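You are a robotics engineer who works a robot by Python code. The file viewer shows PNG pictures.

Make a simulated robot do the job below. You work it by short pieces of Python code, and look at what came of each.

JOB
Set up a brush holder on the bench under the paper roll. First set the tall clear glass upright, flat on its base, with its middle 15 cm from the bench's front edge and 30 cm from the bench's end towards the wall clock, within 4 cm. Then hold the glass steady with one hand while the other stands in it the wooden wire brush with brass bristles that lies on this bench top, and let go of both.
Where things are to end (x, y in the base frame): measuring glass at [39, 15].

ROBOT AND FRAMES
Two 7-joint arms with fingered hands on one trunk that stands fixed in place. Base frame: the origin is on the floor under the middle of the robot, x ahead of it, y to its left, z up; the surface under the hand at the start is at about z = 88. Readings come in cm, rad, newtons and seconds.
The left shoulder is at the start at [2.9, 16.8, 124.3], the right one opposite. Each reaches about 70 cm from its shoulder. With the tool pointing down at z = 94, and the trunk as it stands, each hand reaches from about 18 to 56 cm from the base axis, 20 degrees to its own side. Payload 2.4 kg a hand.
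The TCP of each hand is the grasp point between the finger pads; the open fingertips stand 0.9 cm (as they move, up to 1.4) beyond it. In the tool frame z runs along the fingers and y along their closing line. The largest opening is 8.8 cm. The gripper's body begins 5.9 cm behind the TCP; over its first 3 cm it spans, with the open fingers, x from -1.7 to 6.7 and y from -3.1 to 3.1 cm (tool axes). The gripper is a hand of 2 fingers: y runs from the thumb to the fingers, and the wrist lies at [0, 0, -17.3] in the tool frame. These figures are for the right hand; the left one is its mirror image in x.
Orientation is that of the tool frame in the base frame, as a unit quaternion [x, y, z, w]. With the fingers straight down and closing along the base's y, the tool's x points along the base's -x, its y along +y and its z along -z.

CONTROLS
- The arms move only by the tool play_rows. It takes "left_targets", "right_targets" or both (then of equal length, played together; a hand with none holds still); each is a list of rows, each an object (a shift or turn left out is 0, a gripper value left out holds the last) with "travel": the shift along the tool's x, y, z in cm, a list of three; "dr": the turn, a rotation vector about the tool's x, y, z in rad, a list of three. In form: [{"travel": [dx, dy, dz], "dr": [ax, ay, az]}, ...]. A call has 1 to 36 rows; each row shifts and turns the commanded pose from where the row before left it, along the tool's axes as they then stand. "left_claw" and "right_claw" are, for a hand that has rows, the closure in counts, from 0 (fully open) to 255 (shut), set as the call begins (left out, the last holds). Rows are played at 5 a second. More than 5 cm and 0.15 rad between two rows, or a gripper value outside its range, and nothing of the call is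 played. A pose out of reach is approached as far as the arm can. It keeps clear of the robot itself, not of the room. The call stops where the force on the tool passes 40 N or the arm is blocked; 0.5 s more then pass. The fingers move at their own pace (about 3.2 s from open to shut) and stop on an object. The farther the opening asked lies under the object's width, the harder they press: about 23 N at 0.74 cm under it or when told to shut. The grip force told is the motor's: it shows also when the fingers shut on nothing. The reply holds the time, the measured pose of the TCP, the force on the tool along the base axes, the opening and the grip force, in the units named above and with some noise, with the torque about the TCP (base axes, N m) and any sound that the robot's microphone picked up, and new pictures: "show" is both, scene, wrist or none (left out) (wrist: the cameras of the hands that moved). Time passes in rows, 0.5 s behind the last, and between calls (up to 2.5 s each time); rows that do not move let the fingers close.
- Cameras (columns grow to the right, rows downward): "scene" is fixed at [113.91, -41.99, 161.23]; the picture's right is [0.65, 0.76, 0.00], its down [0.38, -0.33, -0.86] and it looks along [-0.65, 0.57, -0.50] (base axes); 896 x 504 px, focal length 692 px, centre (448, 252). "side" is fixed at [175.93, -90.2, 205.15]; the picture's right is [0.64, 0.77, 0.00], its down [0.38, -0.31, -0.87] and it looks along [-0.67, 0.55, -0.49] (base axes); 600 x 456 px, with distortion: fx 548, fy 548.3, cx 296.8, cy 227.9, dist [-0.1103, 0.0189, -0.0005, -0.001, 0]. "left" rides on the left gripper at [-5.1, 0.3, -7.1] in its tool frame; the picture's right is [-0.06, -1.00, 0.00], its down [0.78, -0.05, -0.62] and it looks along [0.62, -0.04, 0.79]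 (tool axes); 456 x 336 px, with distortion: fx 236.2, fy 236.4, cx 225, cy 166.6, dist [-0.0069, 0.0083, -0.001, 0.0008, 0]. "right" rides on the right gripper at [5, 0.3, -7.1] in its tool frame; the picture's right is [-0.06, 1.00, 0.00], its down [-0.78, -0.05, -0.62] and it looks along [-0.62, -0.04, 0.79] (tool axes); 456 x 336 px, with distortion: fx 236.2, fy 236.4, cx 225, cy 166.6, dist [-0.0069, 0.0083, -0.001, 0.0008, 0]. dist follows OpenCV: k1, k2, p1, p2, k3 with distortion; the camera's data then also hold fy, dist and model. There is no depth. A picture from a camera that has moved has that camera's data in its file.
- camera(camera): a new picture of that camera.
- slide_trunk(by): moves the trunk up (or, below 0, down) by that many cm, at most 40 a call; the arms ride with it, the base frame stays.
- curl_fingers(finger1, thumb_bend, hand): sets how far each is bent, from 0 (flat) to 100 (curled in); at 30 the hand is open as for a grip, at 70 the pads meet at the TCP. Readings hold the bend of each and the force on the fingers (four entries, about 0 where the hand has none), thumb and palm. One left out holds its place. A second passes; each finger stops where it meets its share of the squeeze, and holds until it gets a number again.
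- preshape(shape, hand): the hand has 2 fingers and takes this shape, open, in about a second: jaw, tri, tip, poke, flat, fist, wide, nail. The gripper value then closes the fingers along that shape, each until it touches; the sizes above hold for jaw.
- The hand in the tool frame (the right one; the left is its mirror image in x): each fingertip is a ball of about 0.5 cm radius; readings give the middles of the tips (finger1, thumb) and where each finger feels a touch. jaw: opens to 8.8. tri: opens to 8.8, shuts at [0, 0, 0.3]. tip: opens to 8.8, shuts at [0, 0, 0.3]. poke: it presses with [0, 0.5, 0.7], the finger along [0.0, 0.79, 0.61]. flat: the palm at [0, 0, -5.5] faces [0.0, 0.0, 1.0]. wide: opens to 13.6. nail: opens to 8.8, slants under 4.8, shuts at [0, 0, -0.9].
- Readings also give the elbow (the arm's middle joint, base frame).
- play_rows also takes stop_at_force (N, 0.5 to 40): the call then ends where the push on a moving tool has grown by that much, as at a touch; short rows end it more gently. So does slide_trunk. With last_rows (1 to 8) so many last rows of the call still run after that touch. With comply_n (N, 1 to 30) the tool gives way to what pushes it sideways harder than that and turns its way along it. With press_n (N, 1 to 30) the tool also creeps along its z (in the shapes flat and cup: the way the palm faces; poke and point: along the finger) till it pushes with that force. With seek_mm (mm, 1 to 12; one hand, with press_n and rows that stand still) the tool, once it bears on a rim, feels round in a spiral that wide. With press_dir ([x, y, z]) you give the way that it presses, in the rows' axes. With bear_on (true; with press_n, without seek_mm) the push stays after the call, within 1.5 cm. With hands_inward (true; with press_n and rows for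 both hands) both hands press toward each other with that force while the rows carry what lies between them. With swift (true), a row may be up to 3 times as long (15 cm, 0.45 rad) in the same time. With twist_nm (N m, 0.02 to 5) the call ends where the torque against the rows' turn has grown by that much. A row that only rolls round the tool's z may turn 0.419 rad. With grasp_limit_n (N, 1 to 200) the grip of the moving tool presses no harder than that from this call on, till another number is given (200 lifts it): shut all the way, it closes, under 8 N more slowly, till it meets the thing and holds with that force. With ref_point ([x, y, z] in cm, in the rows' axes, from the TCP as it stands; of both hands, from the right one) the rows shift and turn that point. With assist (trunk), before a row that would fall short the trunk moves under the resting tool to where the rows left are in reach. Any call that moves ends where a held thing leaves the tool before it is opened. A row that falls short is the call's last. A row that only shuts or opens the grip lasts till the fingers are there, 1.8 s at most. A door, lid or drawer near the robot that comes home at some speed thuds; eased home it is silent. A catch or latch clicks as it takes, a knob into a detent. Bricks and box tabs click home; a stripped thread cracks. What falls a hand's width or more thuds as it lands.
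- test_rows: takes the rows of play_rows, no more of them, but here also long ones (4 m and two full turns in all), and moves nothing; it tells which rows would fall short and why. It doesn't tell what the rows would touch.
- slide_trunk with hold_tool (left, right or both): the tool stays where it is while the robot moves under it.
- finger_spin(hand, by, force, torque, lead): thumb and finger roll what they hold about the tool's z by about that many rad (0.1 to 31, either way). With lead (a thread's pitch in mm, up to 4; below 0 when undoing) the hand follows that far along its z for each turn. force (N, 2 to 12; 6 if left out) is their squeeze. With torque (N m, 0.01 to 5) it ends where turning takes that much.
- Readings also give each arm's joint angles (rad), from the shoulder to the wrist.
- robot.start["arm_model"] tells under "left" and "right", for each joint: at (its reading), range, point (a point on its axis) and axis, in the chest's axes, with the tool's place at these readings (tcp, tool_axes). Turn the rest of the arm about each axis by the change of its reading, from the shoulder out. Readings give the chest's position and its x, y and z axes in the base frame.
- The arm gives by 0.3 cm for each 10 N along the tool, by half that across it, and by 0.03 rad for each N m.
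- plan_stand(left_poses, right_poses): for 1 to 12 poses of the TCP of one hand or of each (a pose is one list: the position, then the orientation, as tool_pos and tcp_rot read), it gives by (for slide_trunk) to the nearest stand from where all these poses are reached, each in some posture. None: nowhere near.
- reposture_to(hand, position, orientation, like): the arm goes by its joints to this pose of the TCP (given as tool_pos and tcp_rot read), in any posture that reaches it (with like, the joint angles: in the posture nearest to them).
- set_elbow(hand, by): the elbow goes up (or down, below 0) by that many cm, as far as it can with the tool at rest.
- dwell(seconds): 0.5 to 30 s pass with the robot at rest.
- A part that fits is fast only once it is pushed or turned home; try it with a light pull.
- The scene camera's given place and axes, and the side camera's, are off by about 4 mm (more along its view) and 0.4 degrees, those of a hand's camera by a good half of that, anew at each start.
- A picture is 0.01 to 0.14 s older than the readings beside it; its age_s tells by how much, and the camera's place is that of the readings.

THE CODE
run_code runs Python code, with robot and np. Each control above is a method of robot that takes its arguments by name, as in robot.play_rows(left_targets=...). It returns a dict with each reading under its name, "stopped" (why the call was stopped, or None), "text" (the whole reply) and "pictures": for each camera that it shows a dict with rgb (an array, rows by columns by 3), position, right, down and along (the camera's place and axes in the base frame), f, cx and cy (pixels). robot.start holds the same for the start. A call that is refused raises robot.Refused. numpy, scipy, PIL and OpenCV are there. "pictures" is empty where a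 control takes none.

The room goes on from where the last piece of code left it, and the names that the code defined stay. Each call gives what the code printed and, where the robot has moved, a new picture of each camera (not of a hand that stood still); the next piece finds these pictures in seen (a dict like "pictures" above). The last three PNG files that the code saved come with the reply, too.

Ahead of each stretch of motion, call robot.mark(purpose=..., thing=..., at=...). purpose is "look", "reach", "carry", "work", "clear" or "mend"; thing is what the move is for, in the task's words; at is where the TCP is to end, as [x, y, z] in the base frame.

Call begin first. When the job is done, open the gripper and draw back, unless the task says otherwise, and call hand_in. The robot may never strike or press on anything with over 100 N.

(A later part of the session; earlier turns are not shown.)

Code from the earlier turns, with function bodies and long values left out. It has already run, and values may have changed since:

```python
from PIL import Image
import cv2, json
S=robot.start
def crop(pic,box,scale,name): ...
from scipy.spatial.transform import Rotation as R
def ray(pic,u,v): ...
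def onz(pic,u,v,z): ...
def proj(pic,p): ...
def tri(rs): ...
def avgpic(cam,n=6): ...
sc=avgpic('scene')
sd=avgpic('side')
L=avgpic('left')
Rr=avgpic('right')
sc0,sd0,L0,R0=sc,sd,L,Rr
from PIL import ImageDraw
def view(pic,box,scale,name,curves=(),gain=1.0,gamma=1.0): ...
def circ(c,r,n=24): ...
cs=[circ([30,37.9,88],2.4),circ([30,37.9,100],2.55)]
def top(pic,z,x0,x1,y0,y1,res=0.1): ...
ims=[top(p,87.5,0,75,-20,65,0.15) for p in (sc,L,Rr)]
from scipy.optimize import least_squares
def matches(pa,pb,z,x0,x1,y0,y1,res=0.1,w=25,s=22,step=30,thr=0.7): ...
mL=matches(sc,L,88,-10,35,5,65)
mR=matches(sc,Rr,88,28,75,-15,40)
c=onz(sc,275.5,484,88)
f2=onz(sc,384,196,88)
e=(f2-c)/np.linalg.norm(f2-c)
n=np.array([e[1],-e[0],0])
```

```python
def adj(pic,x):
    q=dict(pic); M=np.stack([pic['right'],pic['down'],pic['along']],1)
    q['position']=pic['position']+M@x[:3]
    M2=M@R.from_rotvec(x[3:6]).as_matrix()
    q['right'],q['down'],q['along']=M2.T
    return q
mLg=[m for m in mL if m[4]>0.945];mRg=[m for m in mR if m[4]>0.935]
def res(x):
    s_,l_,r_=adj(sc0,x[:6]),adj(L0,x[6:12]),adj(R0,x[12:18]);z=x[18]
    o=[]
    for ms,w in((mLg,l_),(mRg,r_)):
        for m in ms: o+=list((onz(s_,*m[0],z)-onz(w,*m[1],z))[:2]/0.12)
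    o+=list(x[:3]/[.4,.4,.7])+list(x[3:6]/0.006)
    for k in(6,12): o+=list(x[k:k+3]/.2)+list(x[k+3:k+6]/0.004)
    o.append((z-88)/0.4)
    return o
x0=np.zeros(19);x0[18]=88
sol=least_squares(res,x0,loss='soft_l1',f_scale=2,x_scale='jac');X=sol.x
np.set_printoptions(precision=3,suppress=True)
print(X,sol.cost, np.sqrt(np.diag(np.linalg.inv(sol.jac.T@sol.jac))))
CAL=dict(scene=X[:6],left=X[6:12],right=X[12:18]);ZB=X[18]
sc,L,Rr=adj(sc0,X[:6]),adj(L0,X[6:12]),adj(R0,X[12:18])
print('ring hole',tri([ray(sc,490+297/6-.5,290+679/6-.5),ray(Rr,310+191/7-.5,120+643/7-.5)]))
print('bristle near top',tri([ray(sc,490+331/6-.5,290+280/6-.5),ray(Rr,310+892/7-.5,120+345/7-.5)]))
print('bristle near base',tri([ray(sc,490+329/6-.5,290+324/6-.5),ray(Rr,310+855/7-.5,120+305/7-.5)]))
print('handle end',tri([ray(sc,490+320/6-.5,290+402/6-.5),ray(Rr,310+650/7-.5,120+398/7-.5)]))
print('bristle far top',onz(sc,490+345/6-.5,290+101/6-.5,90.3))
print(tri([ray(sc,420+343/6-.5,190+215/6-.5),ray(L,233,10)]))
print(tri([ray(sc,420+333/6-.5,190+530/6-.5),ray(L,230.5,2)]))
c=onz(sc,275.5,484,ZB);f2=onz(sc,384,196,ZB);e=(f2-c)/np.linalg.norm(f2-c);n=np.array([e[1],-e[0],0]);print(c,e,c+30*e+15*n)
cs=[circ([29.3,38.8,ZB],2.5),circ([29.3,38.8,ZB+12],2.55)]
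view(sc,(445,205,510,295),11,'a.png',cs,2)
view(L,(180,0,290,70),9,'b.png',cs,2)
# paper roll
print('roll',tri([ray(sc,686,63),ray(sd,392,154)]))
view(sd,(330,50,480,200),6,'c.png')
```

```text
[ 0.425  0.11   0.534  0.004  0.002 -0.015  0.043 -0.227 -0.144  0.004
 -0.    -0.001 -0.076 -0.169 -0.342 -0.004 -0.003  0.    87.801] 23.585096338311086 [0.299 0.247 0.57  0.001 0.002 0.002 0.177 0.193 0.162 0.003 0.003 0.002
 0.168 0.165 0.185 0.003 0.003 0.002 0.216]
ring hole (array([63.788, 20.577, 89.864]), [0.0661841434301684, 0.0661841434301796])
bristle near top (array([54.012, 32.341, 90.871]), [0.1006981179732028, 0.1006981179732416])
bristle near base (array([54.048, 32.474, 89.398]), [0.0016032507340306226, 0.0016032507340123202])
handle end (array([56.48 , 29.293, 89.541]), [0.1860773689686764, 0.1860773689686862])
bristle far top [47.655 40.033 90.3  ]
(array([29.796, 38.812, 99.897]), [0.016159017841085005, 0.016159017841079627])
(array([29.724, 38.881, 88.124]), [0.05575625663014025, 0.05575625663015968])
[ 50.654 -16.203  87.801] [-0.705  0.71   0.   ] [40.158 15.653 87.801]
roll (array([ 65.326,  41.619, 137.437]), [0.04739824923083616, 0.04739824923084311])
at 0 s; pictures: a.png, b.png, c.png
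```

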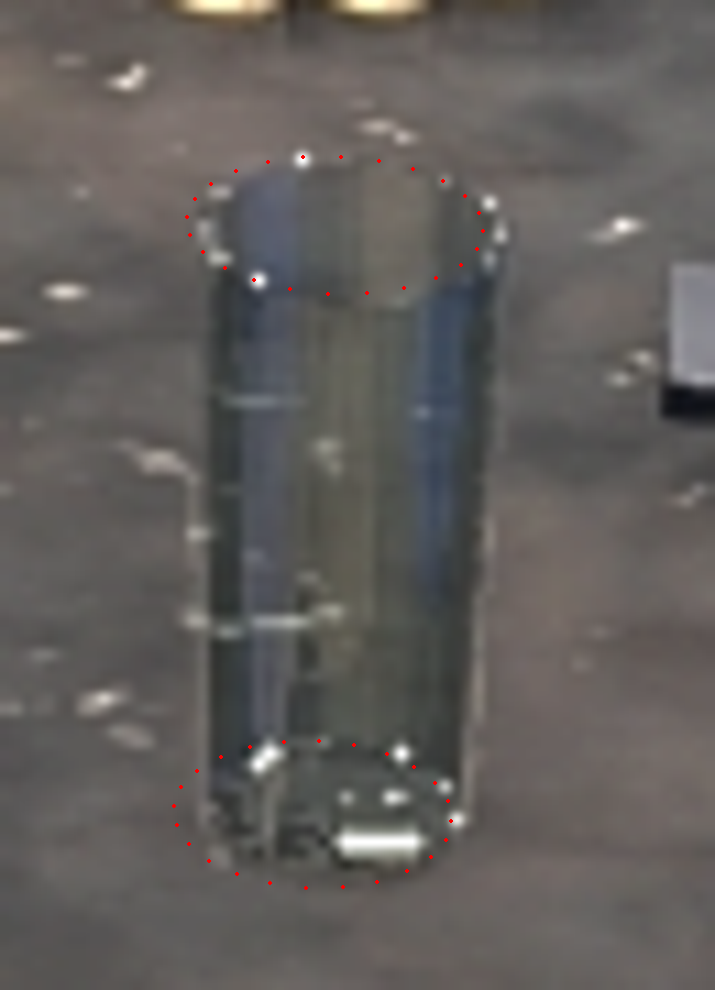

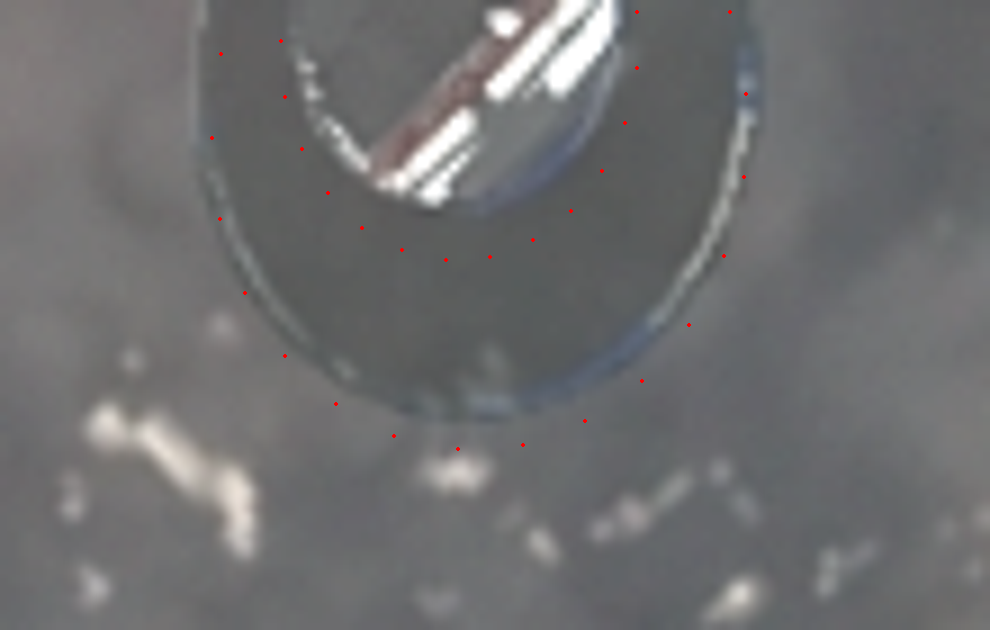

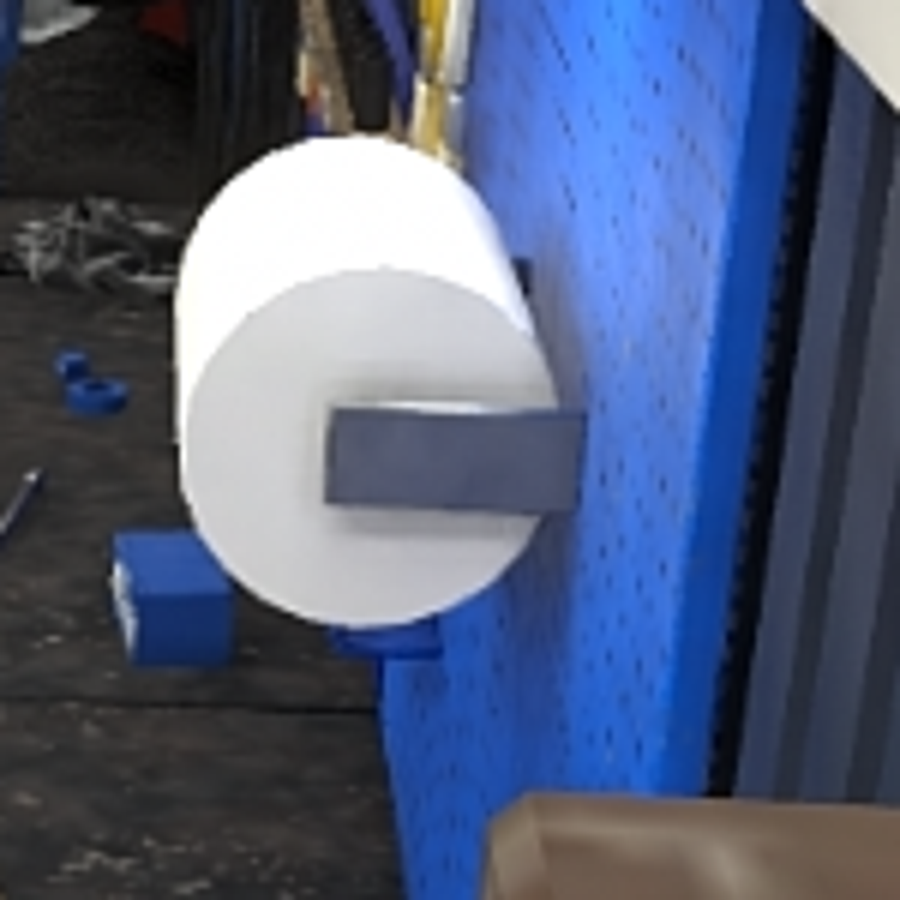

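```python
np.set_printoptions(precision=2,suppress=True,linewidth=160)
AM=S['arm_model']
def rotm(ax,a):
    x,y,z=ax;K=np.array([[0,-z,y],[z,0,-x],[-y,x,0]]);return np.eye(3)+np.sin(a)*K+(1-np.cos(a))*K@K
CH=np.array(S['chest position']);CA=np.array(S['chest axes']).T
def fk(h,q,dz=0):
    m=AM[h];Rm=np.eye(3);t=np.zeros(3);pts=[]
    for i in range(7):
        p=np.array(m['point'][i]);ax=np.array(m['axis'][i]);ax=ax/np.linalg.norm(ax)
        pts.append(Rm@p+t)
        Ri=rotm(ax,q[i]-m['at'][i]); t=t+Rm@(p-Ri@p); Rm=Rm@Ri
    c=CH+[0,0,dz]
    return c+CA@(Rm@np.array(m['tcp'])+t), CA@Rm@np.array(m['tool_axes']).T, np.array([c+CA@p for p in pts])
for h in('left','right'): print(fk(h,S[h+'_joint angles']))
def ik(h,p,M,q0,dz=0,w=0.02):
    lo,hi=np.array(AM[h]['range']).T
    def f(q):
        a,B,_=fk(h,q,dz)
        return np.r_[a-p,20*R.from_matrix(M.T@B).as_rotvec(),w*(q-q0),0.5*np.maximum(0,0.25-np.minimum(q-lo,hi-q))]
    s=least_squares(f,np.clip(q0,lo+1e-3,hi-1e-3),bounds=(lo,hi),max_nfev=60)
    return s.x,np.linalg.norm(s.fun[:6])
def frame(z,y):
    z=np.array(z,float);z/=np.linalg.norm(z);y=np.array(y,float);y-=z*(y@z);y/=np.linalg.norm(y)
    return np.stack([np.cross(y,z),y,z],1)
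def side(h,yaw,pitch,camup=True):
    a,b=np.radians([yaw,pitch]);z=[np.cos(a)*np.cos(b),np.sin(a)*np.cos(b),-np.sin(b)]
    y=np.array([-np.sin(a),np.cos(a),0])   # x points down/back
    if (h=='right')==camup: y=-y
    return frame(z,y)
def pose(p,M): return list(map(float,p))+list(map(float,R.from_matrix(M).as_quat()))
G0=np.array([29.75,38.85]);G1=np.array([39.4,15.2])
for camup in (True,False):
  for yaw in(60,75,90):
    for pitch in(15,30,45):
        M=side('right',yaw,pitch,camup)
        r=robot.plan_stand(right_poses=[pose([*G0,95],M)])
        print(camup,yaw,pitch,r['text'][:200])
```

```text
(array([ 25.92,  38.96, 116.79]), array([[-1., -0.,  0.],
       [-0.,  1.,  0.],
       [-0.,  0., -1.]]), array([[  2.89,  10.32, 124.36],
       [  2.88,  16.73, 124.36],
       [  2.45,  24.8 , 123.6 ],
       [  3.87,  43.86, 123.03],
       [ 11.46,  44.05, 126.73],
       [ 25.86,  38.92, 134.1 ],
       [ 25.88,  38.93, 128.6 ]]))
(array([ 35.36,   2.19, 110.64]), array([[-1., -0.,  0.],
       [-0.,  1.,  0.],
       [-0.,  0., -1.]]), array([[  2.89, -10.42, 124.35],
       [  2.9 , -16.83, 124.35],
       [ 10.51, -18.48, 122.08],
       [ 29.1 , -19.96, 117.84],
       [ 32.91, -12.98, 120.68],
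       [ 35.29,   2.18, 127.94],
       [ 35.32,   2.18, 122.45]]))
True 60 15 by: None
True 60 30 by: None
True 60 45 by: None
True 75 15 by: None
True 75 30 by: None
True 75 45 by: None
True 90 15 by: None
True 90 30 by: None
True 90 45 by: None
False 60 15 by: None
False 60 30 by: None
False 60 45 by: None
False 75 15 by: None
False 75 30 by: None
False 75 45 by: None
False 90 15 by: None
False 90 30 by: None
False 90 45 by: None
at 0 s; pictures: scene, side
```

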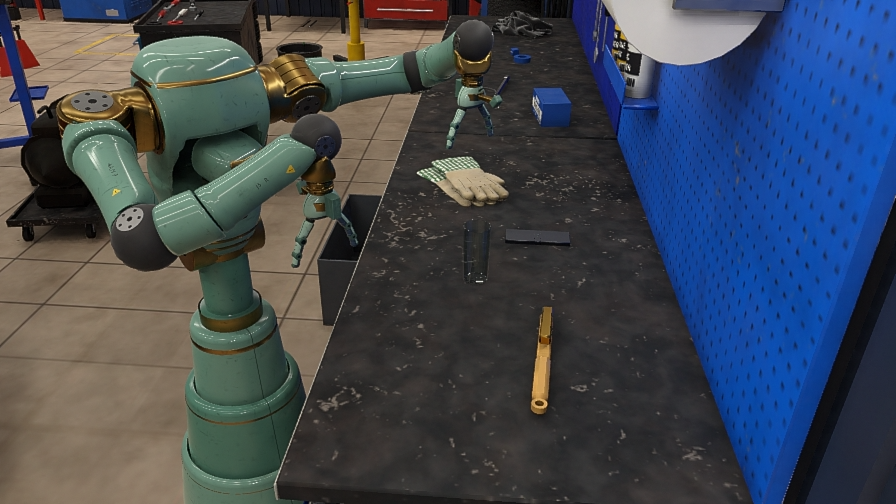

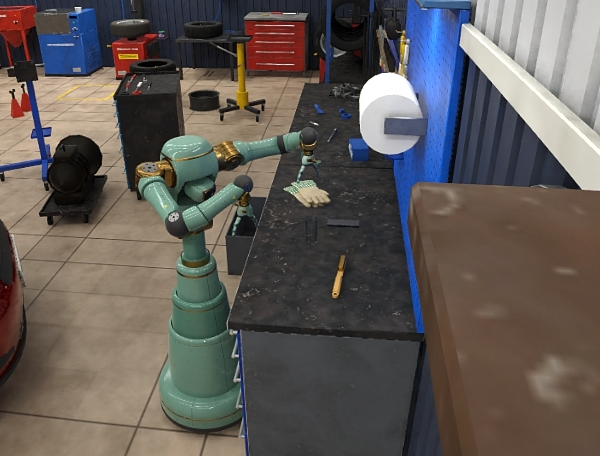

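```python
Hend=np.array([64.5,19.7,0]);a=np.array([-0.638,0.770,0]);zz=np.array([0,0,1.]);nb=np.array([a[1],-a[0],0])
def bgrasp(s,th,roll=0,camup=True,z=88.9):
    th,roll=np.radians([th,roll])
    zt=-a*np.sin(th)-zz*np.cos(th); x=a*np.cos(th)-zz*np.sin(th)
    if not camup: x=-x
    M=np.stack([x,np.cross(zt,x),zt],1)
    M=rotm(a,-roll)@M
    return Hend+a*s+zz*z,M
print(bgrasp(15,45,10))
qL=np.array(S['left_joint angles']);qR=np.array(S['right_joint angles'])
for s in(15,18):
  for th in(0,20,30,45,55):
    for roll in(0,12):
        p,M=bgrasp(s,th,roll)
        r=robot.plan_stand(left_poses=[pose(p,M)])
        q,e=ik('left',p,M,qL,-17)
        print(s,th,roll,r['text'][:80],q,round(e,2))
```

```text
(array([54.93, 31.25, 88.9 ]), array([[-0.36,  0.76,  0.55],
       [ 0.62,  0.63, -0.47],
       [-0.7 ,  0.17, -0.7 ]]))
15 0 0 by: None [-1.15  2.57  0.58  0.93  2.32 -1.08  0.74] 4.1
15 0 12 by: -20.0 [-1.15  2.57  0.61  1.01  2.1  -0.98  0.9 ] 2.18
15 20 0 by: -30.0 [ 1.35  0.46 -0.38  0.44  0.81 -1.58  0.45] 0.0
15 20 12 by: -30.0 [ 1.13  0.61 -0.49  0.95  0.9  -1.51  0.65] 0.0
15 30 0 by: -30.0 [-1.15  2.46  0.49  0.96  2.86 -0.85  0.35] 2.08
15 30 12 by: -30.0 [-1.15  2.46  0.47  1.    2.84 -0.67  0.27] 0.03
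15 45 0 by: -30.0 [-1.15  2.28  0.64  1.12  2.86 -0.7   0.27] 3.37
15 45 12 by: -30.0 [-1.15  2.26  0.62  1.18  2.86 -0.54  0.12] 1.92
15 55 0 by: -30.0 [-1.15  2.17  0.71  1.23  2.86 -0.62  0.23] 4.93
15 55 12 by: -30.0 [-1.15  2.16  0.7   1.28  2.86 -0.48  0.07] 3.93
18 0 0 by: None [-1.15  2.57  0.5   0.88  2.41 -1.12  0.66] 2.8
18 0 12 by: -20.0 [-1.15  2.57  0.54  0.96  2.19 -1.    0.81] 0.73
18 20 0 by: -20.0 [-1.15  2.52  0.37  0.86  2.86 -0.98  0.36] 1.2
18 20 12 by: -20.0 [ 1.05  0.68 -0.43  1.04  0.93 -1.55  0.64] 0.0
18 30 0 by: -30.0 [-1.15  2.39  0.49  0.94  2.86 -0.9   0.29] 1.39
18 30 12 by: -30.0 [-1.14  2.33  0.56  1.07  2.67 -0.69  0.31] 0.01
18 45 0 by: -30.0 [-1.15  2.21  0.64  1.11  2.86 -0.76  0.21] 2.79
18 45 12 by: -30.0 [-1.15  2.18  0.64  1.18  2.86 -0.6   0.06] 1.36
18 55 0 by: -30.0 [-1.15  2.1   0.72  1.22  2.86 -0.68  0.17] 4.4
18 55 12 by: -30.0 [-1.15  2.08  0.71  1.28  2.86 -0.55  0.  ] 3.43
at 0 s; pictures: scene, side
```

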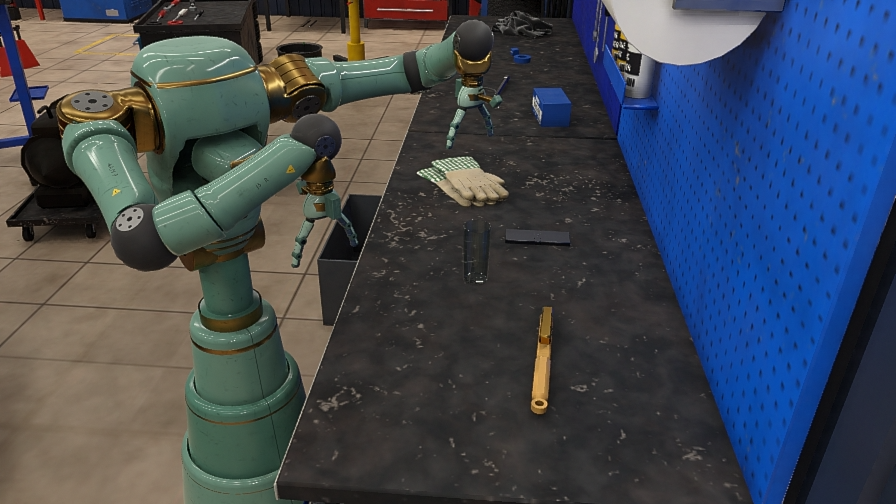

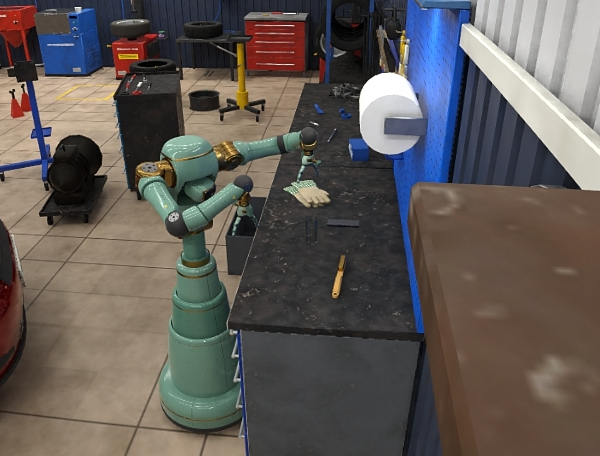

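```python
seed=np.array([1.0,0.7,-0.5,1.0,0.9,-1.4,0.5])
for s in(15,18,20):
  for th in(20,30,45):
    for roll in(0,10):
        p,M=bgrasp(s,th,roll)
        o=[]
        for dz in(-12,-17,-22):
            q,e=ik('left',p,M,seed,dz); o.append(f"{q} {e:.1f} el{fk('left',q,dz)[2][3][2]:.0f}")
        print(s,th,roll,*o)
def rows_to(p0,M0,p1,M1):
    return {"travel":list(map(float,M0.T@(p1-p0))),"dr":list(map(float,R.from_matrix(M0.T@M1).as_rotvec()))}
pL=np.array(S['left_tool_pos']);ML=R.from_quat(S['left_tcp_rot']).as_matrix()
pR=np.array(S['right_tool_pos']);MR=R.from_quat(S['right_tcp_rot']).as_matrix()
print(robot.test_rows(left_targets=[rows_to(pL,ML,*bgrasp(16,40,5))])['text'])
```

```text
15 20 0 [ 1.36  0.44 -0.62  0.23  1.03 -1.39  0.36] 0.1 el108 [ 1.36  0.49 -0.51  0.44  0.93 -1.56  0.47] 0.0 el104 [ 1.47  0.48 -0.52  0.43  0.91 -1.65  0.49] 0.0 el101
15 20 10 [ 1.07  0.58 -0.49  0.83  0.91 -1.41  0.59] 0.0 el103 [ 1.15  0.6  -0.49  0.89  0.92 -1.53  0.63] 0.0 el99 [ 1.26  0.6  -0.5   0.89  0.92 -1.63  0.65] 0.0 el97
15 30 0 [ 1.19  0.52 -0.39  0.48  1.05 -1.42  0.37] 0.0 el105 [ 1.24  0.56 -0.4   0.61  1.06 -1.53  0.48] 0.0 el101 [ 1.34  0.57 -0.41  0.63  1.05 -1.63  0.53] 0.0 el99
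15 30 10 [ 0.99  0.61 -0.39  0.88  1.04 -1.33  0.51] 0.0 el101 [ 1.07  0.64 -0.39  0.95  1.04 -1.45  0.58] 0.0 el98 [ 1.17  0.65 -0.4   0.96  1.04 -1.55  0.62] 0.0 el95
15 45 0 [ 1.07  0.56 -0.23  0.55  1.23 -1.36  0.26] 0.0 el103 [ 1.09  0.61 -0.24  0.71  1.24 -1.46  0.41] 0.0 el99 [ 1.18  0.63 -0.25  0.76  1.23 -1.54  0.5 ] 0.0 el95
15 45 10 [ 0.89  0.61 -0.22  0.86  1.23 -1.25  0.32] 0.0 el100 [ 0.95  0.65 -0.23  0.96  1.23 -1.35  0.43] 0.0 el96 [ 1.04  0.68 -0.24  1.    1.22 -1.44  0.51] 0.0 el93
18 20 0 [ 1.2   0.56 -0.47  0.55  0.97 -1.51  0.44] 0.0 el105 [ 1.26  0.59 -0.48  0.64  0.97 -1.63  0.51] 0.0 el102 [ 1.37  0.59 -0.49  0.63  0.96 -1.73  0.53] 0.0 el99
18 20 10 [ 1.    0.66 -0.46  0.94  0.95 -1.43  0.58] 0.0 el102 [ 1.09  0.68 -0.46  0.99  0.96 -1.55  0.63] 0.0 el99 [ 1.2   0.68 -0.47  0.99  0.96 -1.66  0.65] 0.0 el96
18 30 0 [ 1.1   0.61 -0.37  0.63  1.1  -1.47  0.4 ] 0.0 el104 [ 1.16  0.64 -0.37  0.73  1.1  -1.58  0.49] 0.0 el100 [ 1.27  0.65 -0.38  0.74  1.09 -1.68  0.54] 0.0 el97
18 30 10 [ 0.92  0.69 -0.35  0.96  1.08 -1.36  0.5 ] 0.0 el101 [ 1.    0.72 -0.36  1.03  1.09 -1.47  0.56] 0.0 el97 [ 1.11  0.72 -0.36  1.04  1.08 -1.58  0.61] 0.0 el95
18 45 0 [ 0.99  0.63 -0.2   0.65  1.27 -1.41  0.27] 0.0 el102 [ 1.03  0.67 -0.21  0.78  1.28 -1.5   0.4 ] 0.0 el98 [ 1.12  0.7  -0.22  0.83  1.27 -1.58  0.49] 0.0 el95
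18 45 10 [ 0.83  0.68 -0.18  0.92  1.27 -1.29  0.3 ] 0.0 el99 [ 0.89  0.72 -0.18  1.02  1.27 -1.38  0.41] 0.0 el96 [ 0.98  0.74 -0.2   1.05  1.27 -1.47  0.5 ] 0.0 el93
20 20 0 [ 1.14  0.62 -0.45  0.64  1.   -1.54  0.45] 0.0 el104 [ 1.21  0.65 -0.46  0.72  1.   -1.66  0.51] 0.0 el101 [ 1.33  0.65 -0.47  0.71  0.99 -1.76  0.54] 0.0 el99
20 20 10 [ 0.96  0.71 -0.44  0.99  0.99 -1.45  0.57] 0.0 el102 [ 1.05  0.74 -0.44  1.04  0.99 -1.57  0.62] 0.0 el98 [ 1.17  0.74 -0.44  1.04  0.99 -1.68  0.64] 0.0 el96
20 30 0 [ 1.05  0.66 -0.35  0.7   1.12 -1.49  0.4 ] 0.0 el103 [ 1.12  0.69 -0.35  0.78  1.13 -1.6   0.48] 0.0 el100 [ 1.23  0.7  -0.36  0.8   1.12 -1.7   0.53] 0.0 el97
20 30 10 [ 0.88  0.73 -0.33  1.    1.12 -1.37  0.48] 0.0 el101 [ 0.96  0.76 -0.33  1.06  1.12 -1.48  0.55] 0.0 el97 [ 1.08  0.77 -0.34  1.07  1.12 -1.59  0.59] 0.0 el94
20 45 0 [ 0.95  0.67 -0.18  0.69  1.3  -1.43  0.26] 0.0 el101 [ 0.99  0.72 -0.18  0.81  1.3  -1.52  0.39] 0.0 el98 [ 1.09  0.74 -0.2   0.86  1.3  -1.6   0.48] 0.0 el95
20 45 10 [ 0.78  0.71 -0.14  0.95  1.3  -1.31  0.28] 0.0 el99 [ 0.85  0.76 -0.15  1.04  1.3  -1.4   0.39] 0.0 el96 [ 0.95  0.78 -0.17  1.08  1.3  -1.49  0.48] 0.0 el93
left hand would fall short: row 1 (row 1: joint 1, 5 at its end (1 is at the shoulder); short by 11.3 cm and 0.314 rad; the last pose is in reach with the trunk moved by -15.0 cm; with assist the robot looks for a place from which the rows are in reach)
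left fingertips at the last pose, as now bent (base frame): [[58.1, 34.8, 89.3], [50.5, 28.5, 88.4]]
at 0 s; pictures: scene, side
```

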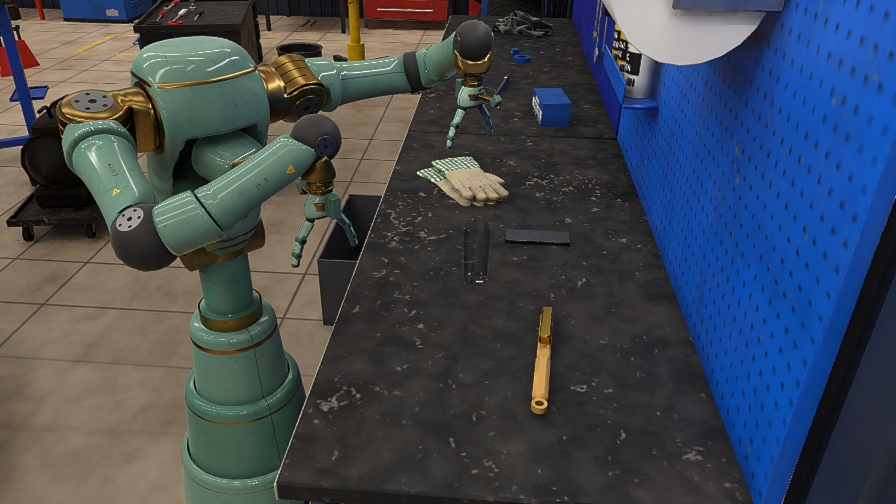

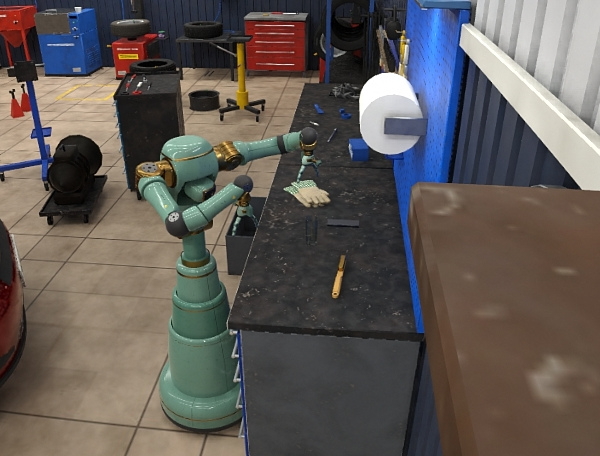

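```python
def inspose(yaw,th,z,camup=True):
    y_,t=np.radians([yaw,th]);h=np.array([np.cos(y_),np.sin(y_),0])
    zt=h*np.cos(t)-zz*np.sin(t);x=zz*np.cos(t)+h*np.sin(t)
    if not camup:x=-x
    return np.array([*G1,z]),np.stack([x,np.cross(zt,x),zt],1)
for th in(30,40):
  for yaw in(-90,-60,-30,0):
    for q7 in(-2.4,2.6):
        o=[]
        for z in(119,104):
            sd_=np.array([1.2,0.6,-0.5,1.6,1.0,-1.3,q7])
            q,e=ik('left',*inspose(yaw,th,z),sd_,-14);o.append(f"{q} {e:.1f} el{fk('left',q,-14)[2][3].round()}")
        print(th,yaw,*o)
for camup in(True,False):
  for yaw in(45,60,75,90):
    for pitch in(10,):
        M=side('right',yaw,pitch,camup)
        for s5 in ([1.3,-1,-0.2],[1.3,-1,2.0],[1.3,-1,-2.0]):
            q,e=ik('right',np.array([*G1,94]),M,np.r_[0.8,0.2,-0.8,1.4,s5],-14)
            print(camup,yaw,pitch,q,round(e,1),fk('right',q,-14)[2][3].round())
```

```text
30 -90 [ 1.4   0.75 -0.46  1.45  2.1  -1.76 -2.18] 0.0 el[ 24.  34. 109.] [ 0.83  0.71 -0.2   1.67  1.89 -1.71 -2.39] 0.0 el[20. 34. 98.]
30 -90 [ 2.26  0.94 -2.05  1.31  2.86 -1.44  3.  ] 10.1 el[ 18.  37. 120.] [ 2.06  1.11 -2.17  1.65  2.86 -1.07  3.  ] 4.1 el[ 16.  40. 115.]
30 -60 [ 1.22  0.75 -0.2   1.85  1.68 -1.65 -1.65] 0.0 el[ 23.  35. 105.] [ 0.59  0.8  -0.06  2.07  1.56 -1.39 -1.9 ] 0.0 el[15. 36. 96.]
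30 -60 [ 2.77 -0.3   2.37  1.85 -1.66 -1.68  2.67] 0.0 el[ 15.  10. 134.] [ 0.98 -0.4   0.94  1.82  0.23 -2.01  3.  ] 13.5 el[25.  8. 97.]
30 -30 [ 1.25  0.72 -0.24  2.14  1.23 -1.76 -1.13] 0.0 el[ 23.  34. 106.] [ 0.53  0.7  -0.06  2.39  0.96 -1.48 -1.31] 0.0 el[15. 34. 93.]
30 -30 [ 2.97 -0.4   2.5   2.09 -1.51 -1.23  2.88] 1.6 el[ 10.   8. 135.] [ 2.6  -0.4   2.57  2.37 -1.04 -1.33  2.31] 0.6 el[ 19.   8. 130.]
30 0 [ 1.77  0.9  -0.96  2.24  1.08 -1.76 -0.44] 0.0 el[ 21.  37. 115.] [ 0.86  0.81 -0.6   2.5   0.48 -1.76 -0.59] 0.0 el[19. 35. 98.]
30 0 [ 2.97 -0.4   2.57  2.14 -1.34 -0.91  3.  ] 7.1 el[ 10.   8. 135.] [-0.33 -0.4   0.    2.27  1.27 -0.14  3.  ] 18.8 el[-3.  6. 86.]
40 -90 [ 1.62  0.82 -0.77  1.41  2.15 -1.76 -2.23] 0.0 el[ 23.  35. 113.] [ 0.94  0.75 -0.32  1.69  1.83 -1.76 -2.34] 0.0 el[ 20.  34. 100.]
40 -90 [ 2.43  0.82 -2.27  1.25  2.86 -1.5   3.  ] 9.7 el[ 18.  35. 124.] [ 2.3   1.   -2.44  1.67  2.86 -1.04  3.  ] 4.5 el[ 17.  39. 119.]
40 -60 [ 1.38  0.76 -0.37  1.77  1.7  -1.76 -1.64] 0.0 el[ 23.  35. 108.] [ 0.77  0.88 -0.24  2.05  1.56 -1.47 -1.82] 0.0 el[17. 37. 99.]
40 -60 [ 2.79 -0.34  2.38  1.77 -1.79 -1.63  2.77] 0.0 el[ 15.  10. 134.] [ 2.5  -0.32  2.46  2.04 -1.56 -1.47  2.31] 0.0 el[ 21.  10. 129.]
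40 -30 [ 1.46  0.82 -0.49  2.02  1.4  -1.76 -1.08] 0.0 el[ 22.  36. 110.] [ 0.74  0.85 -0.27  2.32  1.09 -1.54 -1.18] 0.0 el[17. 37. 98.]
40 -30 [ 2.97 -0.4   2.51  2.01 -1.69 -1.21  3.  ] 2.0 el[ 10.   8. 135.] [ 2.65 -0.4   2.57  2.29 -1.26 -1.17  2.48] 1.3 el[ 18.   8. 131.]
40 0 [ 1.92  0.88 -1.1   2.11  1.28 -1.76 -0.46] 0.0 el[ 21.  36. 117.] [ 1.14  0.9  -0.81  2.41  0.78 -1.75 -0.45] 0.0 el[ 20.  37. 104.]
40 0 [ 2.97 -0.4   2.57  2.15 -1.41 -0.9   3.  ] 7.8 el[ 10.   8. 135.] [ 2.69 -0.4   2.57  2.37 -1.08 -1.    2.68] 6.3 el[ 17.   8. 132.]
True 45 10 [ 0.24 -0.16 -0.67  1.92  0.14 -0.79  1.47] 0.0 [ 10. -11.  85.]
True 45 10 [ 0.42  0.03 -0.86  1.92  0.03 -0.77  1.86] 0.0 [ 15. -16.  86.]
True 45 10 [ 0.24 -0.16 -0.67  1.92  0.14 -0.79  1.46] 0.0 [ 10. -11.  85.]
True 60 10 [ 0.3  -0.15 -0.54  1.86  0.64 -0.9   1.05] 0.0 [ 12. -11.  85.]
True 60 10 [ 0.59  0.18 -0.92  1.86  0.54 -0.62  1.63] 0.0 [ 19. -20.  88.]
True 60 10 [ 0.3  -0.16 -0.53  1.86  0.64 -0.9   1.04] 0.0 [ 12. -11.  85.]
True 75 10 [ 0.48 -0.01 -0.58  1.72  1.09 -0.93  0.87] 0.0 [ 17. -15.  87.]
True 75 10 [ 0.74  0.26 -0.97  1.72  1.23 -0.56  1.11] 0.0 [ 21. -22.  91.]
True 75 10 [ 0.4  -0.15 -0.44  1.72  1.   -1.08  0.77] 0.0 [ 15. -12.  86.]
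True 90 10 [ 0.68  0.08 -0.69  1.51  1.54 -0.98  0.61] 0.0 [ 21. -17.  90.]
True 90 10 [ 0.76  0.16 -0.82  1.51  1.66 -0.87  0.61] 0.0 [ 22. -19.  91.]
True 90 10 [ 0.62  0.   -0.58  1.51  1.44 -1.08  0.6 ] 0.0 [ 20. -15.  89.]
False 45 10 [ 0.72  0.21 -1.17  1.92 -0.12 -0.79 -0.75] 0.0 [ 21. -20.  90.]
False 45 10 [ 1.13  0.29 -1.6   1.92  2.86  0.87  3.  ] 0.3 [ 27. -22.  98.]
False 45 10 [ 0.27 -0.12 -0.71  1.92  0.12 -0.79 -1.6 ] 0.0 [ 11. -12.  85.]
False 60 10 [ 0.82  0.31 -1.18  1.86  0.32 -0.5  -1.04] 0.0 [ 22. -23.  92.]
False 60 10 [ 1.16  0.38 -1.6   1.85  2.86  0.46  3.  ] 0.8 [ 26. -24.  99.]
False 60 10 [ 0.42  0.02 -0.7   1.86  0.62 -0.76 -1.85] 0.0 [ 15. -16.  86.]
False 75 10 [ 1.23  0.4  -1.6   1.72  0.63 -0.07 -1.  ] 0.0 [ 27. -25. 101.]
False 75 10 [ 1.21  0.4  -1.6   1.71  2.86  0.04  3.  ] 1.1 [ 27. -25. 100.]
False 75 10 [ 0.62  0.16 -0.8   1.72  1.18 -0.71 -2.14] 0.0 [ 19. -19.  89.]
False 90 10 [ 1.47  0.32 -1.87  1.51  0.32  0.37 -0.53] 0.0 [ 29. -23. 106.]
False 90 10 [ 1.26  0.35 -1.6   1.5   2.86 -0.39  3.  ] 1.0 [ 28. -24. 101.]
False 90 10 [ 0.7   0.1  -0.72  1.51  1.56 -0.96 -2.53] 0.0 [ 21. -18.  90.]
at 0 s; pictures: none, as the robot has not moved
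```

```python
from scipy.ndimage import gaussian_filter1d
st=S
def cur(h): return np.array(st[h+'_tool_pos'],float),R.from_quat(st[h+'_tcp_rot']).as_matrix()
def path(wps,n=None,v=3.0,w=0.13,blend=1.5):
    # smooth pose path through waypoints; returns n+1 poses
    ps=[wps[0][0]];qs=[R.from_matrix(wps[0][1]).as_quat()];ds=0.02
    for (p0,M0),(p1,M1) in zip(wps[:-1],wps[1:]):
        rv=R.from_matrix(M0.T@M1).as_rotvec();Ln=max(np.linalg.norm(p1-p0)/v,np.linalg.norm(rv)/w);k=max(1,int(Ln/ds))
        for t in np.arange(1,k+1)/k:
            ps.append(p0+(p1-p0)*t);q=(R.from_matrix(M0)*R.from_rotvec(rv*t)).as_quat();qs.append(q if q@qs[-1]>0 else -q)
    A=np.hstack([ps,qs]);N=len(A)
    if len(wps)>2 and blend>0:
        sg=blend/v/ds;pad=min(N-1,int(4*sg)+1)
        B=np.vstack([2*A[0]-A[pad:0:-1],A,2*A[-1]-A[-2:-pad-2:-1]]);A2=gaussian_filter1d(B,sg,axis=0)[pad:pad+N];A2[0]=A[0];A2[-1]=A[-1];A=A2
    if n is None: n=int(np.ceil((N-1)*ds))+3
    wts=np.minimum(1,np.minimum(np.arange(n)+0.6,np.arange(n)[::-1]+0.5)/3);u=np.r_[0,np.cumsum(wts)]/wts.sum()*(N-1)
    C=np.stack([np.interp(u,np.arange(N),A[:,i]) for i in range(7)],1)
    return [(c[:3],R.from_quat(c[3:]).as_matrix()) for c in C]
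def rows(ps): return [rows_to(*A,*B) for A,B in zip(ps[:-1],ps[1:])]
def brief(r):
    print('t',r['time_s'],'stopped',r['stopped'],'chest',r.get('chest position'))
    for h in('left','right'):
        print(h,*[f"{k}={r.get(h+'_'+k)}" for k in('tool_pos','tcp_rot','ft_force','ft_torque','opening','grasp_force','joint angles','elbow')])
    for l in r['text'].split('\n'):
        if any(k in l for k in('sound','touch','heard')): print(l)
def play(**k):
    global st
    st=robot.play_rows(**k);brief(st);return st
def pic(cam,n=3):
    p=avgpic(cam,n);return adj(p,CAL[cam]) if cam in CAL else p
def down(yaw): return rotm(zz,np.radians(yaw))@np.diag([-1.,1,-1])
V=lambda *x:np.array(x,float)
pb,Mb=bgrasp(15.5,38,4)
for y0,y1 in((0,-50),(-15,-50)):
    W=[cur('left'),(V(*G0,104),down(y0)),(V(*G0,97),down(y0)),(V(*G0,101),down(y0)),(V(*G1,101),down(y1)),(V(*G1,97),down(y1)),(V(*G1,107),down(y1)),(pb+V(-1,0,20),Mb),(pb+V(0,0,14),Mb)]
    r=robot.test_rows(left_targets=rows(W));print(r['text'],list(r.keys()))
Mh=side('right',62,20,False);ph=V(*G1,95)
hd=V(np.cos(np.radians(62)),np.sin(np.radians(62)),0)
W=[cur('right'),(ph-11*hd+V(0,0,14),Mh),(ph+V(0,0,14),Mh)]
print(robot.test_rows(right_targets=rows(W))['text'],W[1],len(path(W[:2])))
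q=qR
for p_,M_ in path(W[:2])[::3]:
    q,e=ik('right',p_,M_,q);print(q,round(e,1),fk('right',q)[2][[3,5]].ravel())
```

```text
left hand would fall short: row 5, 8 (row 5: joint 1, 2 at its end (1 is at the shoulder); short by 1.4 cm and 0.0 rad; another posture of the arm reaches the last pose; with assist the robot looks for a place from which the rows are in reach)
left fingertips at the last pose, as now bent (base frame): [[58.3, 34.4, 103.2], [50.7, 28.1, 102.5]] ['stopped', 'text', 'left hand would fall short', 'left fingertips at the last pose, as now bent (base frame)', 'pictures']
left hand would fall short: row 5, 8 (row 5: joint 1, 2 at its end (1 is at the shoulder); short by 1.4 cm and 0.0 rad; another posture of the arm reaches the last pose; with assist the robot looks for a place from which the rows are in reach)
left fingertips at the last pose, as now bent (base frame): [[58.3, 34.4, 103.2], [50.7, 28.1, 102.5]] ['stopped', 'text', 'left hand would fall short', 'left fingertips at the last pose, as now bent (base frame)', 'pictures']
every row is in reach
right fingertips at the last pose, as now bent (base frame): [[35.1, 17.6, 109.0], [43.7, 12.9, 109.0]] (array([ 34.24,   5.49, 109.  ]), array([[-0.16, -0.88,  0.44],
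       [-0.3 ,  0.47,  0.83],
       [-0.94,  0.  , -0.34]])) 17
[ 1.55  0.27 -1.37  1.71  1.54 -1.76 -0.13] 0.0 [ 29.66 -21.41 123.22  35.68   2.54 127.74]
[ 1.53  0.33 -1.37  1.86  1.42 -1.66 -0.18] 0.0 [ 29.33 -22.98 122.79  33.28   1.39 127.35]
[ 1.47  0.44 -1.38  2.09  1.17 -1.47 -0.29] 0.0 [ 28.3  -26.03 121.41  29.5   -1.29 125.54]
[ 1.38  0.57 -1.42  2.26  0.89 -1.23 -0.42] 0.0 [ 26.59 -29.15 119.28  27.01  -4.25 122.48]
[ 1.25  0.69 -1.46  2.32  0.59 -0.9  -0.58] 0.0 [ 24.16 -32.01 116.84  26.1   -7.03 118.54]
[ 1.15  0.76 -1.48  2.29  0.4  -0.58 -0.71] 0.0 [ 22.26 -33.51 115.1   26.53  -8.77 115.16]
at 0 s; pictures: scene, side
```

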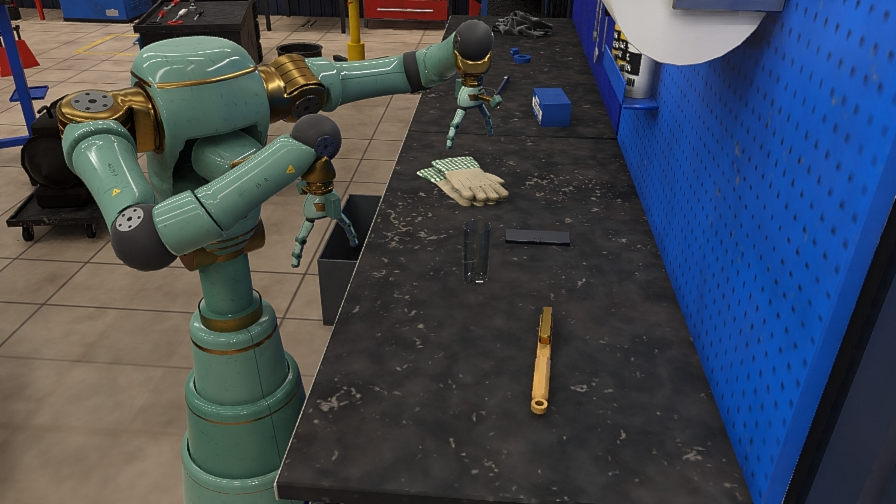

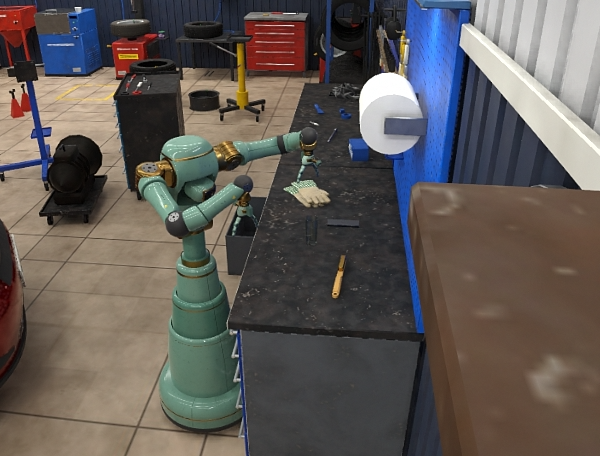

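```python
def tilt(yaw,t): return rotm(zz,np.radians(yaw))@rotm(V(0,1,0),-np.radians(t))@np.diag([-1.,1,-1])
for t in(0,15,30):
    q1,e=ik('left',V(*G0,105),tilt(0,t),V(0.3,1.0,-0.2,1.9,1.3,-1.7,1.5));print(t,q1,e,fk('left',q1)[2][3])
    for u in(.25,.5,.75):
        p_,M_,pt=fk('left',qL+(q1-qL)*u);print('   ',p_,M_[:,2],pt[3])
    q=q1
    for p_,M_ in[(V(*G0,97),tilt(0,t)),(V(*(G0+G1)/2,100),tilt(-25,t)),(V(*G1,97),tilt(-50,t)),(V(*G1,105),tilt(-50,t)),(pb+V(-1,0,20),Mb),(pb+V(0,0,14),Mb)]:
        q,e=ik('left',p_,M_,q);print('  >',q,round(e,1),fk('left',q)[2][3])
    W=[cur('left'),(V(*G0,104),tilt(0,t)),(V(*G0,97),tilt(0,t)),(V(*G0,101),tilt(0,t)),(V(*G1,101),tilt(-50,t)),(V(*G1,97),tilt(-50,t)),(V(*G1,105),tilt(-50,t)),(pb+V(-1,0,20),Mb),(pb+V(0,0,14),Mb)]
    print(robot.test_rows(left_targets=rows(W))['text'])
```

```text
0 [-0.    1.33  0.16  1.9   1.38 -1.76  1.85] 4.729003522667214e-05 [  5.34  43.09 118.19]
    [ 26.85  39.44 113.95] [ 0.   -0.01 -1.  ] [  3.92  43.77 121.83]
    [ 27.79  39.6  110.99] [ 0.   -0.01 -1.  ] [  4.18  43.62 120.59]
    [ 28.76  39.41 107.98] [ 0.   -0.01 -1.  ] [  4.65  43.39 119.36]
  > [-0.04  1.21  0.02  1.82  1.2  -1.6   1.8 ] 0.0 [  4.84  42.02 114.59]
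  > [ 0.65  1.06 -0.62  1.94  1.2  -1.76  1.76] 0.0 [ 13.1   39.51 113.6 ]
  > [ 0.93  0.7  -1.    1.73  1.09 -1.73  1.55] 0.0 [ 21.19  32.28 111.63]
  > [ 1.26  0.78 -1.19  1.8   1.36 -1.76  1.66] 0.0 [ 23.08  33.85 118.21]
  > [ 1.23  0.85 -0.84  0.95  1.6  -1.31  0.61] 0.0 [ 21.47  35.79 118.87]
  > [ 1.16  0.76 -0.84  0.78  1.6  -1.21  0.46] 0.0 [ 22.53  33.96 116.87]
left hand would fall short: row 5, 8 (row 5: joint 1, 2 at its end (1 is at the shoulder); short by 1.4 cm and 0.0 rad; another posture of the arm reaches the last pose; with assist the robot looks for a place from which the rows are in reach)
left fingertips at the last pose, as now bent (base frame): [[58.3, 34.4, 103.2], [50.7, 28.1, 102.5]]
15 [-0.2   1.05  0.54  2.06  1.15 -1.76  1.75] 3.883870077088096e-05 [  2.26  40.86 111.87]
    [ 26.43  40.   113.74] [ 0.07  0.   -1.  ] [  2.86  43.61 120.32]
    [ 27.19  40.37 110.67] [ 0.13  0.   -0.99] [  2.25  43.02 117.5 ]
    [ 28.28  40.   107.7 ] [ 0.19  0.   -0.98] [  2.05  42.11 114.66]
  > [-0.28  0.93  0.41  1.98  0.99 -1.56  1.67] 0.0 [  0.59  39.09 109.08]
  > [ 0.21  0.86 -0.06  2.08  0.98 -1.75  1.59] 0.0 [  8.7   37.13 107.36]
  > [ 0.53  0.57 -0.46  1.87  0.85 -1.75  1.32] 0.0 [ 16.13  30.35 104.92]
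  > [ 0.86  0.77 -0.68  1.95  1.17 -1.76  1.55] 0.0 [ 19.49  34.23 111.84]
  > [ 1.11  0.75 -0.47  0.95  1.33 -1.46  0.6 ] 0.0 [ 22.22  34.17 116.55]
  > [ 1.06  0.67 -0.48  0.78  1.32 -1.34  0.45] 0.0 [ 22.91  32.59 115.06]
left hand would fall short: row 8 (row 8: joint 1, 5 at its end (1 is at the shoulder); short by 5.0 cm and 0.0 rad; another posture of the arm reaches the last pose; with assist the robot looks for a place from which the rows are in reach)
left fingertips at the last pose, as now bent (base frame): [[58.3, 34.4, 103.2], [50.7, 28.1, 102.5]]
30 [-0.31  0.84  0.72  2.18  1.05 -1.6   1.63] 0.00028180488772837543 [ -0.94  38.07 107.96]
    [ 26.52  40.   113.3 ] [ 0.13 -0.01 -0.99] [  2.05  43.4  119.2 ]
    [ 27.34  40.33 110.05] [ 0.26 -0.01 -0.97] [  0.62  42.27 115.33]
    [ 28.42  39.93 107.22] [ 0.38 -0.01 -0.93] [ -0.38  40.47 111.54]
  > [-0.38  0.71  0.58  2.08  0.89 -1.38  1.52] 0.0 [ -2.92  35.42 105.5 ]
  > [-0.03  0.76  0.19  2.17  0.95 -1.53  1.47] 0.0 [  4.24  35.82 105.06]
  > [ 0.32  0.54 -0.24  1.95  0.87 -1.56  1.19] 0.0 [ 12.09  30.17 102.6 ]
  > [ 0.52  0.59 -0.23  2.05  1.01 -1.76  1.35] 0.0 [ 15.75  31.33 105.38]
  > [ 1.06  0.63 -0.19  0.95  1.09 -1.58  0.55] 0.0 [ 23.14  32.26 115.03]
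  > [ 1.02  0.58 -0.2   0.78  1.07 -1.44  0.41] 0.0 [ 23.48  31.07 113.91]
every row is in reach
left fingertips at the last pose, as now bent (base frame): [[58.3, 34.4, 103.2], [50.7, 28.1, 102.5]]
at 0 s; pictures: scene, side
```

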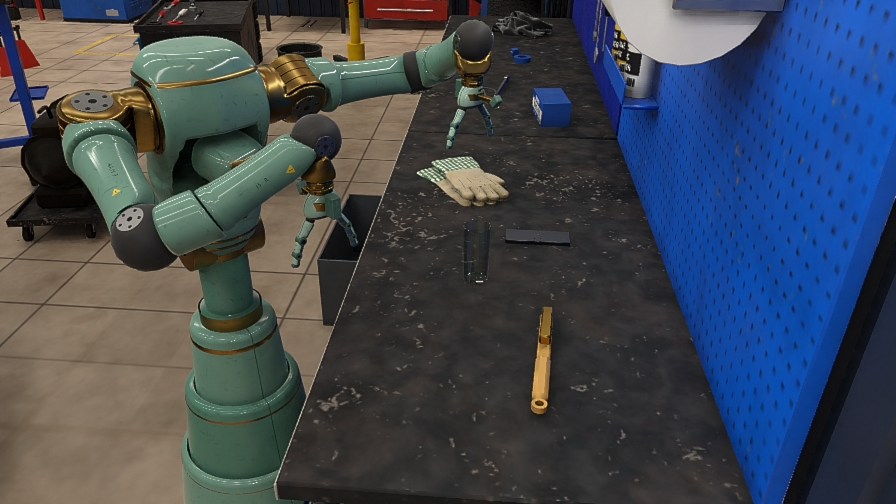

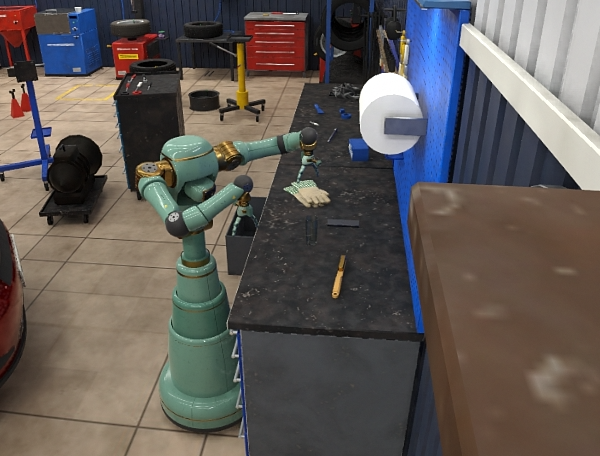

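```python
TG=38
Mg=tilt(0,TG);pg=V(G0[0]+0.3,G0[1],96.7)
W=[cur('left'),(pg-5*Mg[:,2]+V(0,0,1),Mg),(pg,Mg)]
ps=path(W,v=2.2);rs=rows(ps)
W2=[(pg,Mg),(pg+V(0,0,3),Mg),(V(*G1,100),tilt(-50,TG)),(V(*G1,96.7),tilt(-50,TG)),(V(*G1,105),tilt(-50,TG)),(pb+V(-1,0,20),Mb),(pb+V(0,0,14),Mb)]
t=robot.test_rows(left_targets=rs+rows(W2))['text'];print(len(rs),t)
if t.startswith('every'):
    robot.mark(purpose='reach',thing='tall clear glass',at=list(map(float,pg)))
    play(left_targets=rs,left_claw=0)
    sc=pic('scene');L=pic('left')
    cs=[circ([*G0,87.9],2.5),circ([*G0,99.9],2.55)]
    view(sc,(410,150,540,300),6,'a.png',cs,1.6)
    view(L,(0,0,456,336),2.5,'b.png',cs,1.8)
```

```text
13 every row is in reach
left fingertips at the last pose, as now bent (base frame): [[58.3, 34.4, 103.2], [50.7, 28.1, 102.5]]
t 3.7 stopped None chest [1.23, 0.19, 124.38]
left tool_pos=[29.93, 38.66, 96.95] tcp_rot=[-0.001, 0.945, -0.001, 0.326] ft_force=[0.2, 0.0, 0.3] ft_torque=[0.02, 0.01, -0.03] opening=8.78 grasp_force=0.0 joint angles=[-0.51, 0.691, 0.611, 2.119, 0.908, -1.155, 1.524] elbow=[-5.25, 35.24, 105.96]
right tool_pos=[35.68, 2.47, 110.46] tcp_rot=[0.0, 1.0, -0.002, -0.001] ft_force=[-0.8, 1.1, -0.3] ft_torque=[0.01, -0.01, 0.03] opening=8.8 grasp_force=0.2 joint angles=[1.318, 0.204, -1.098, 1.737, 1.332, -2.012, -0.162] elbow=[29.14, -19.87, 117.76]
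at 4 s; pictures: scene, left, side, a.png, b.png
```

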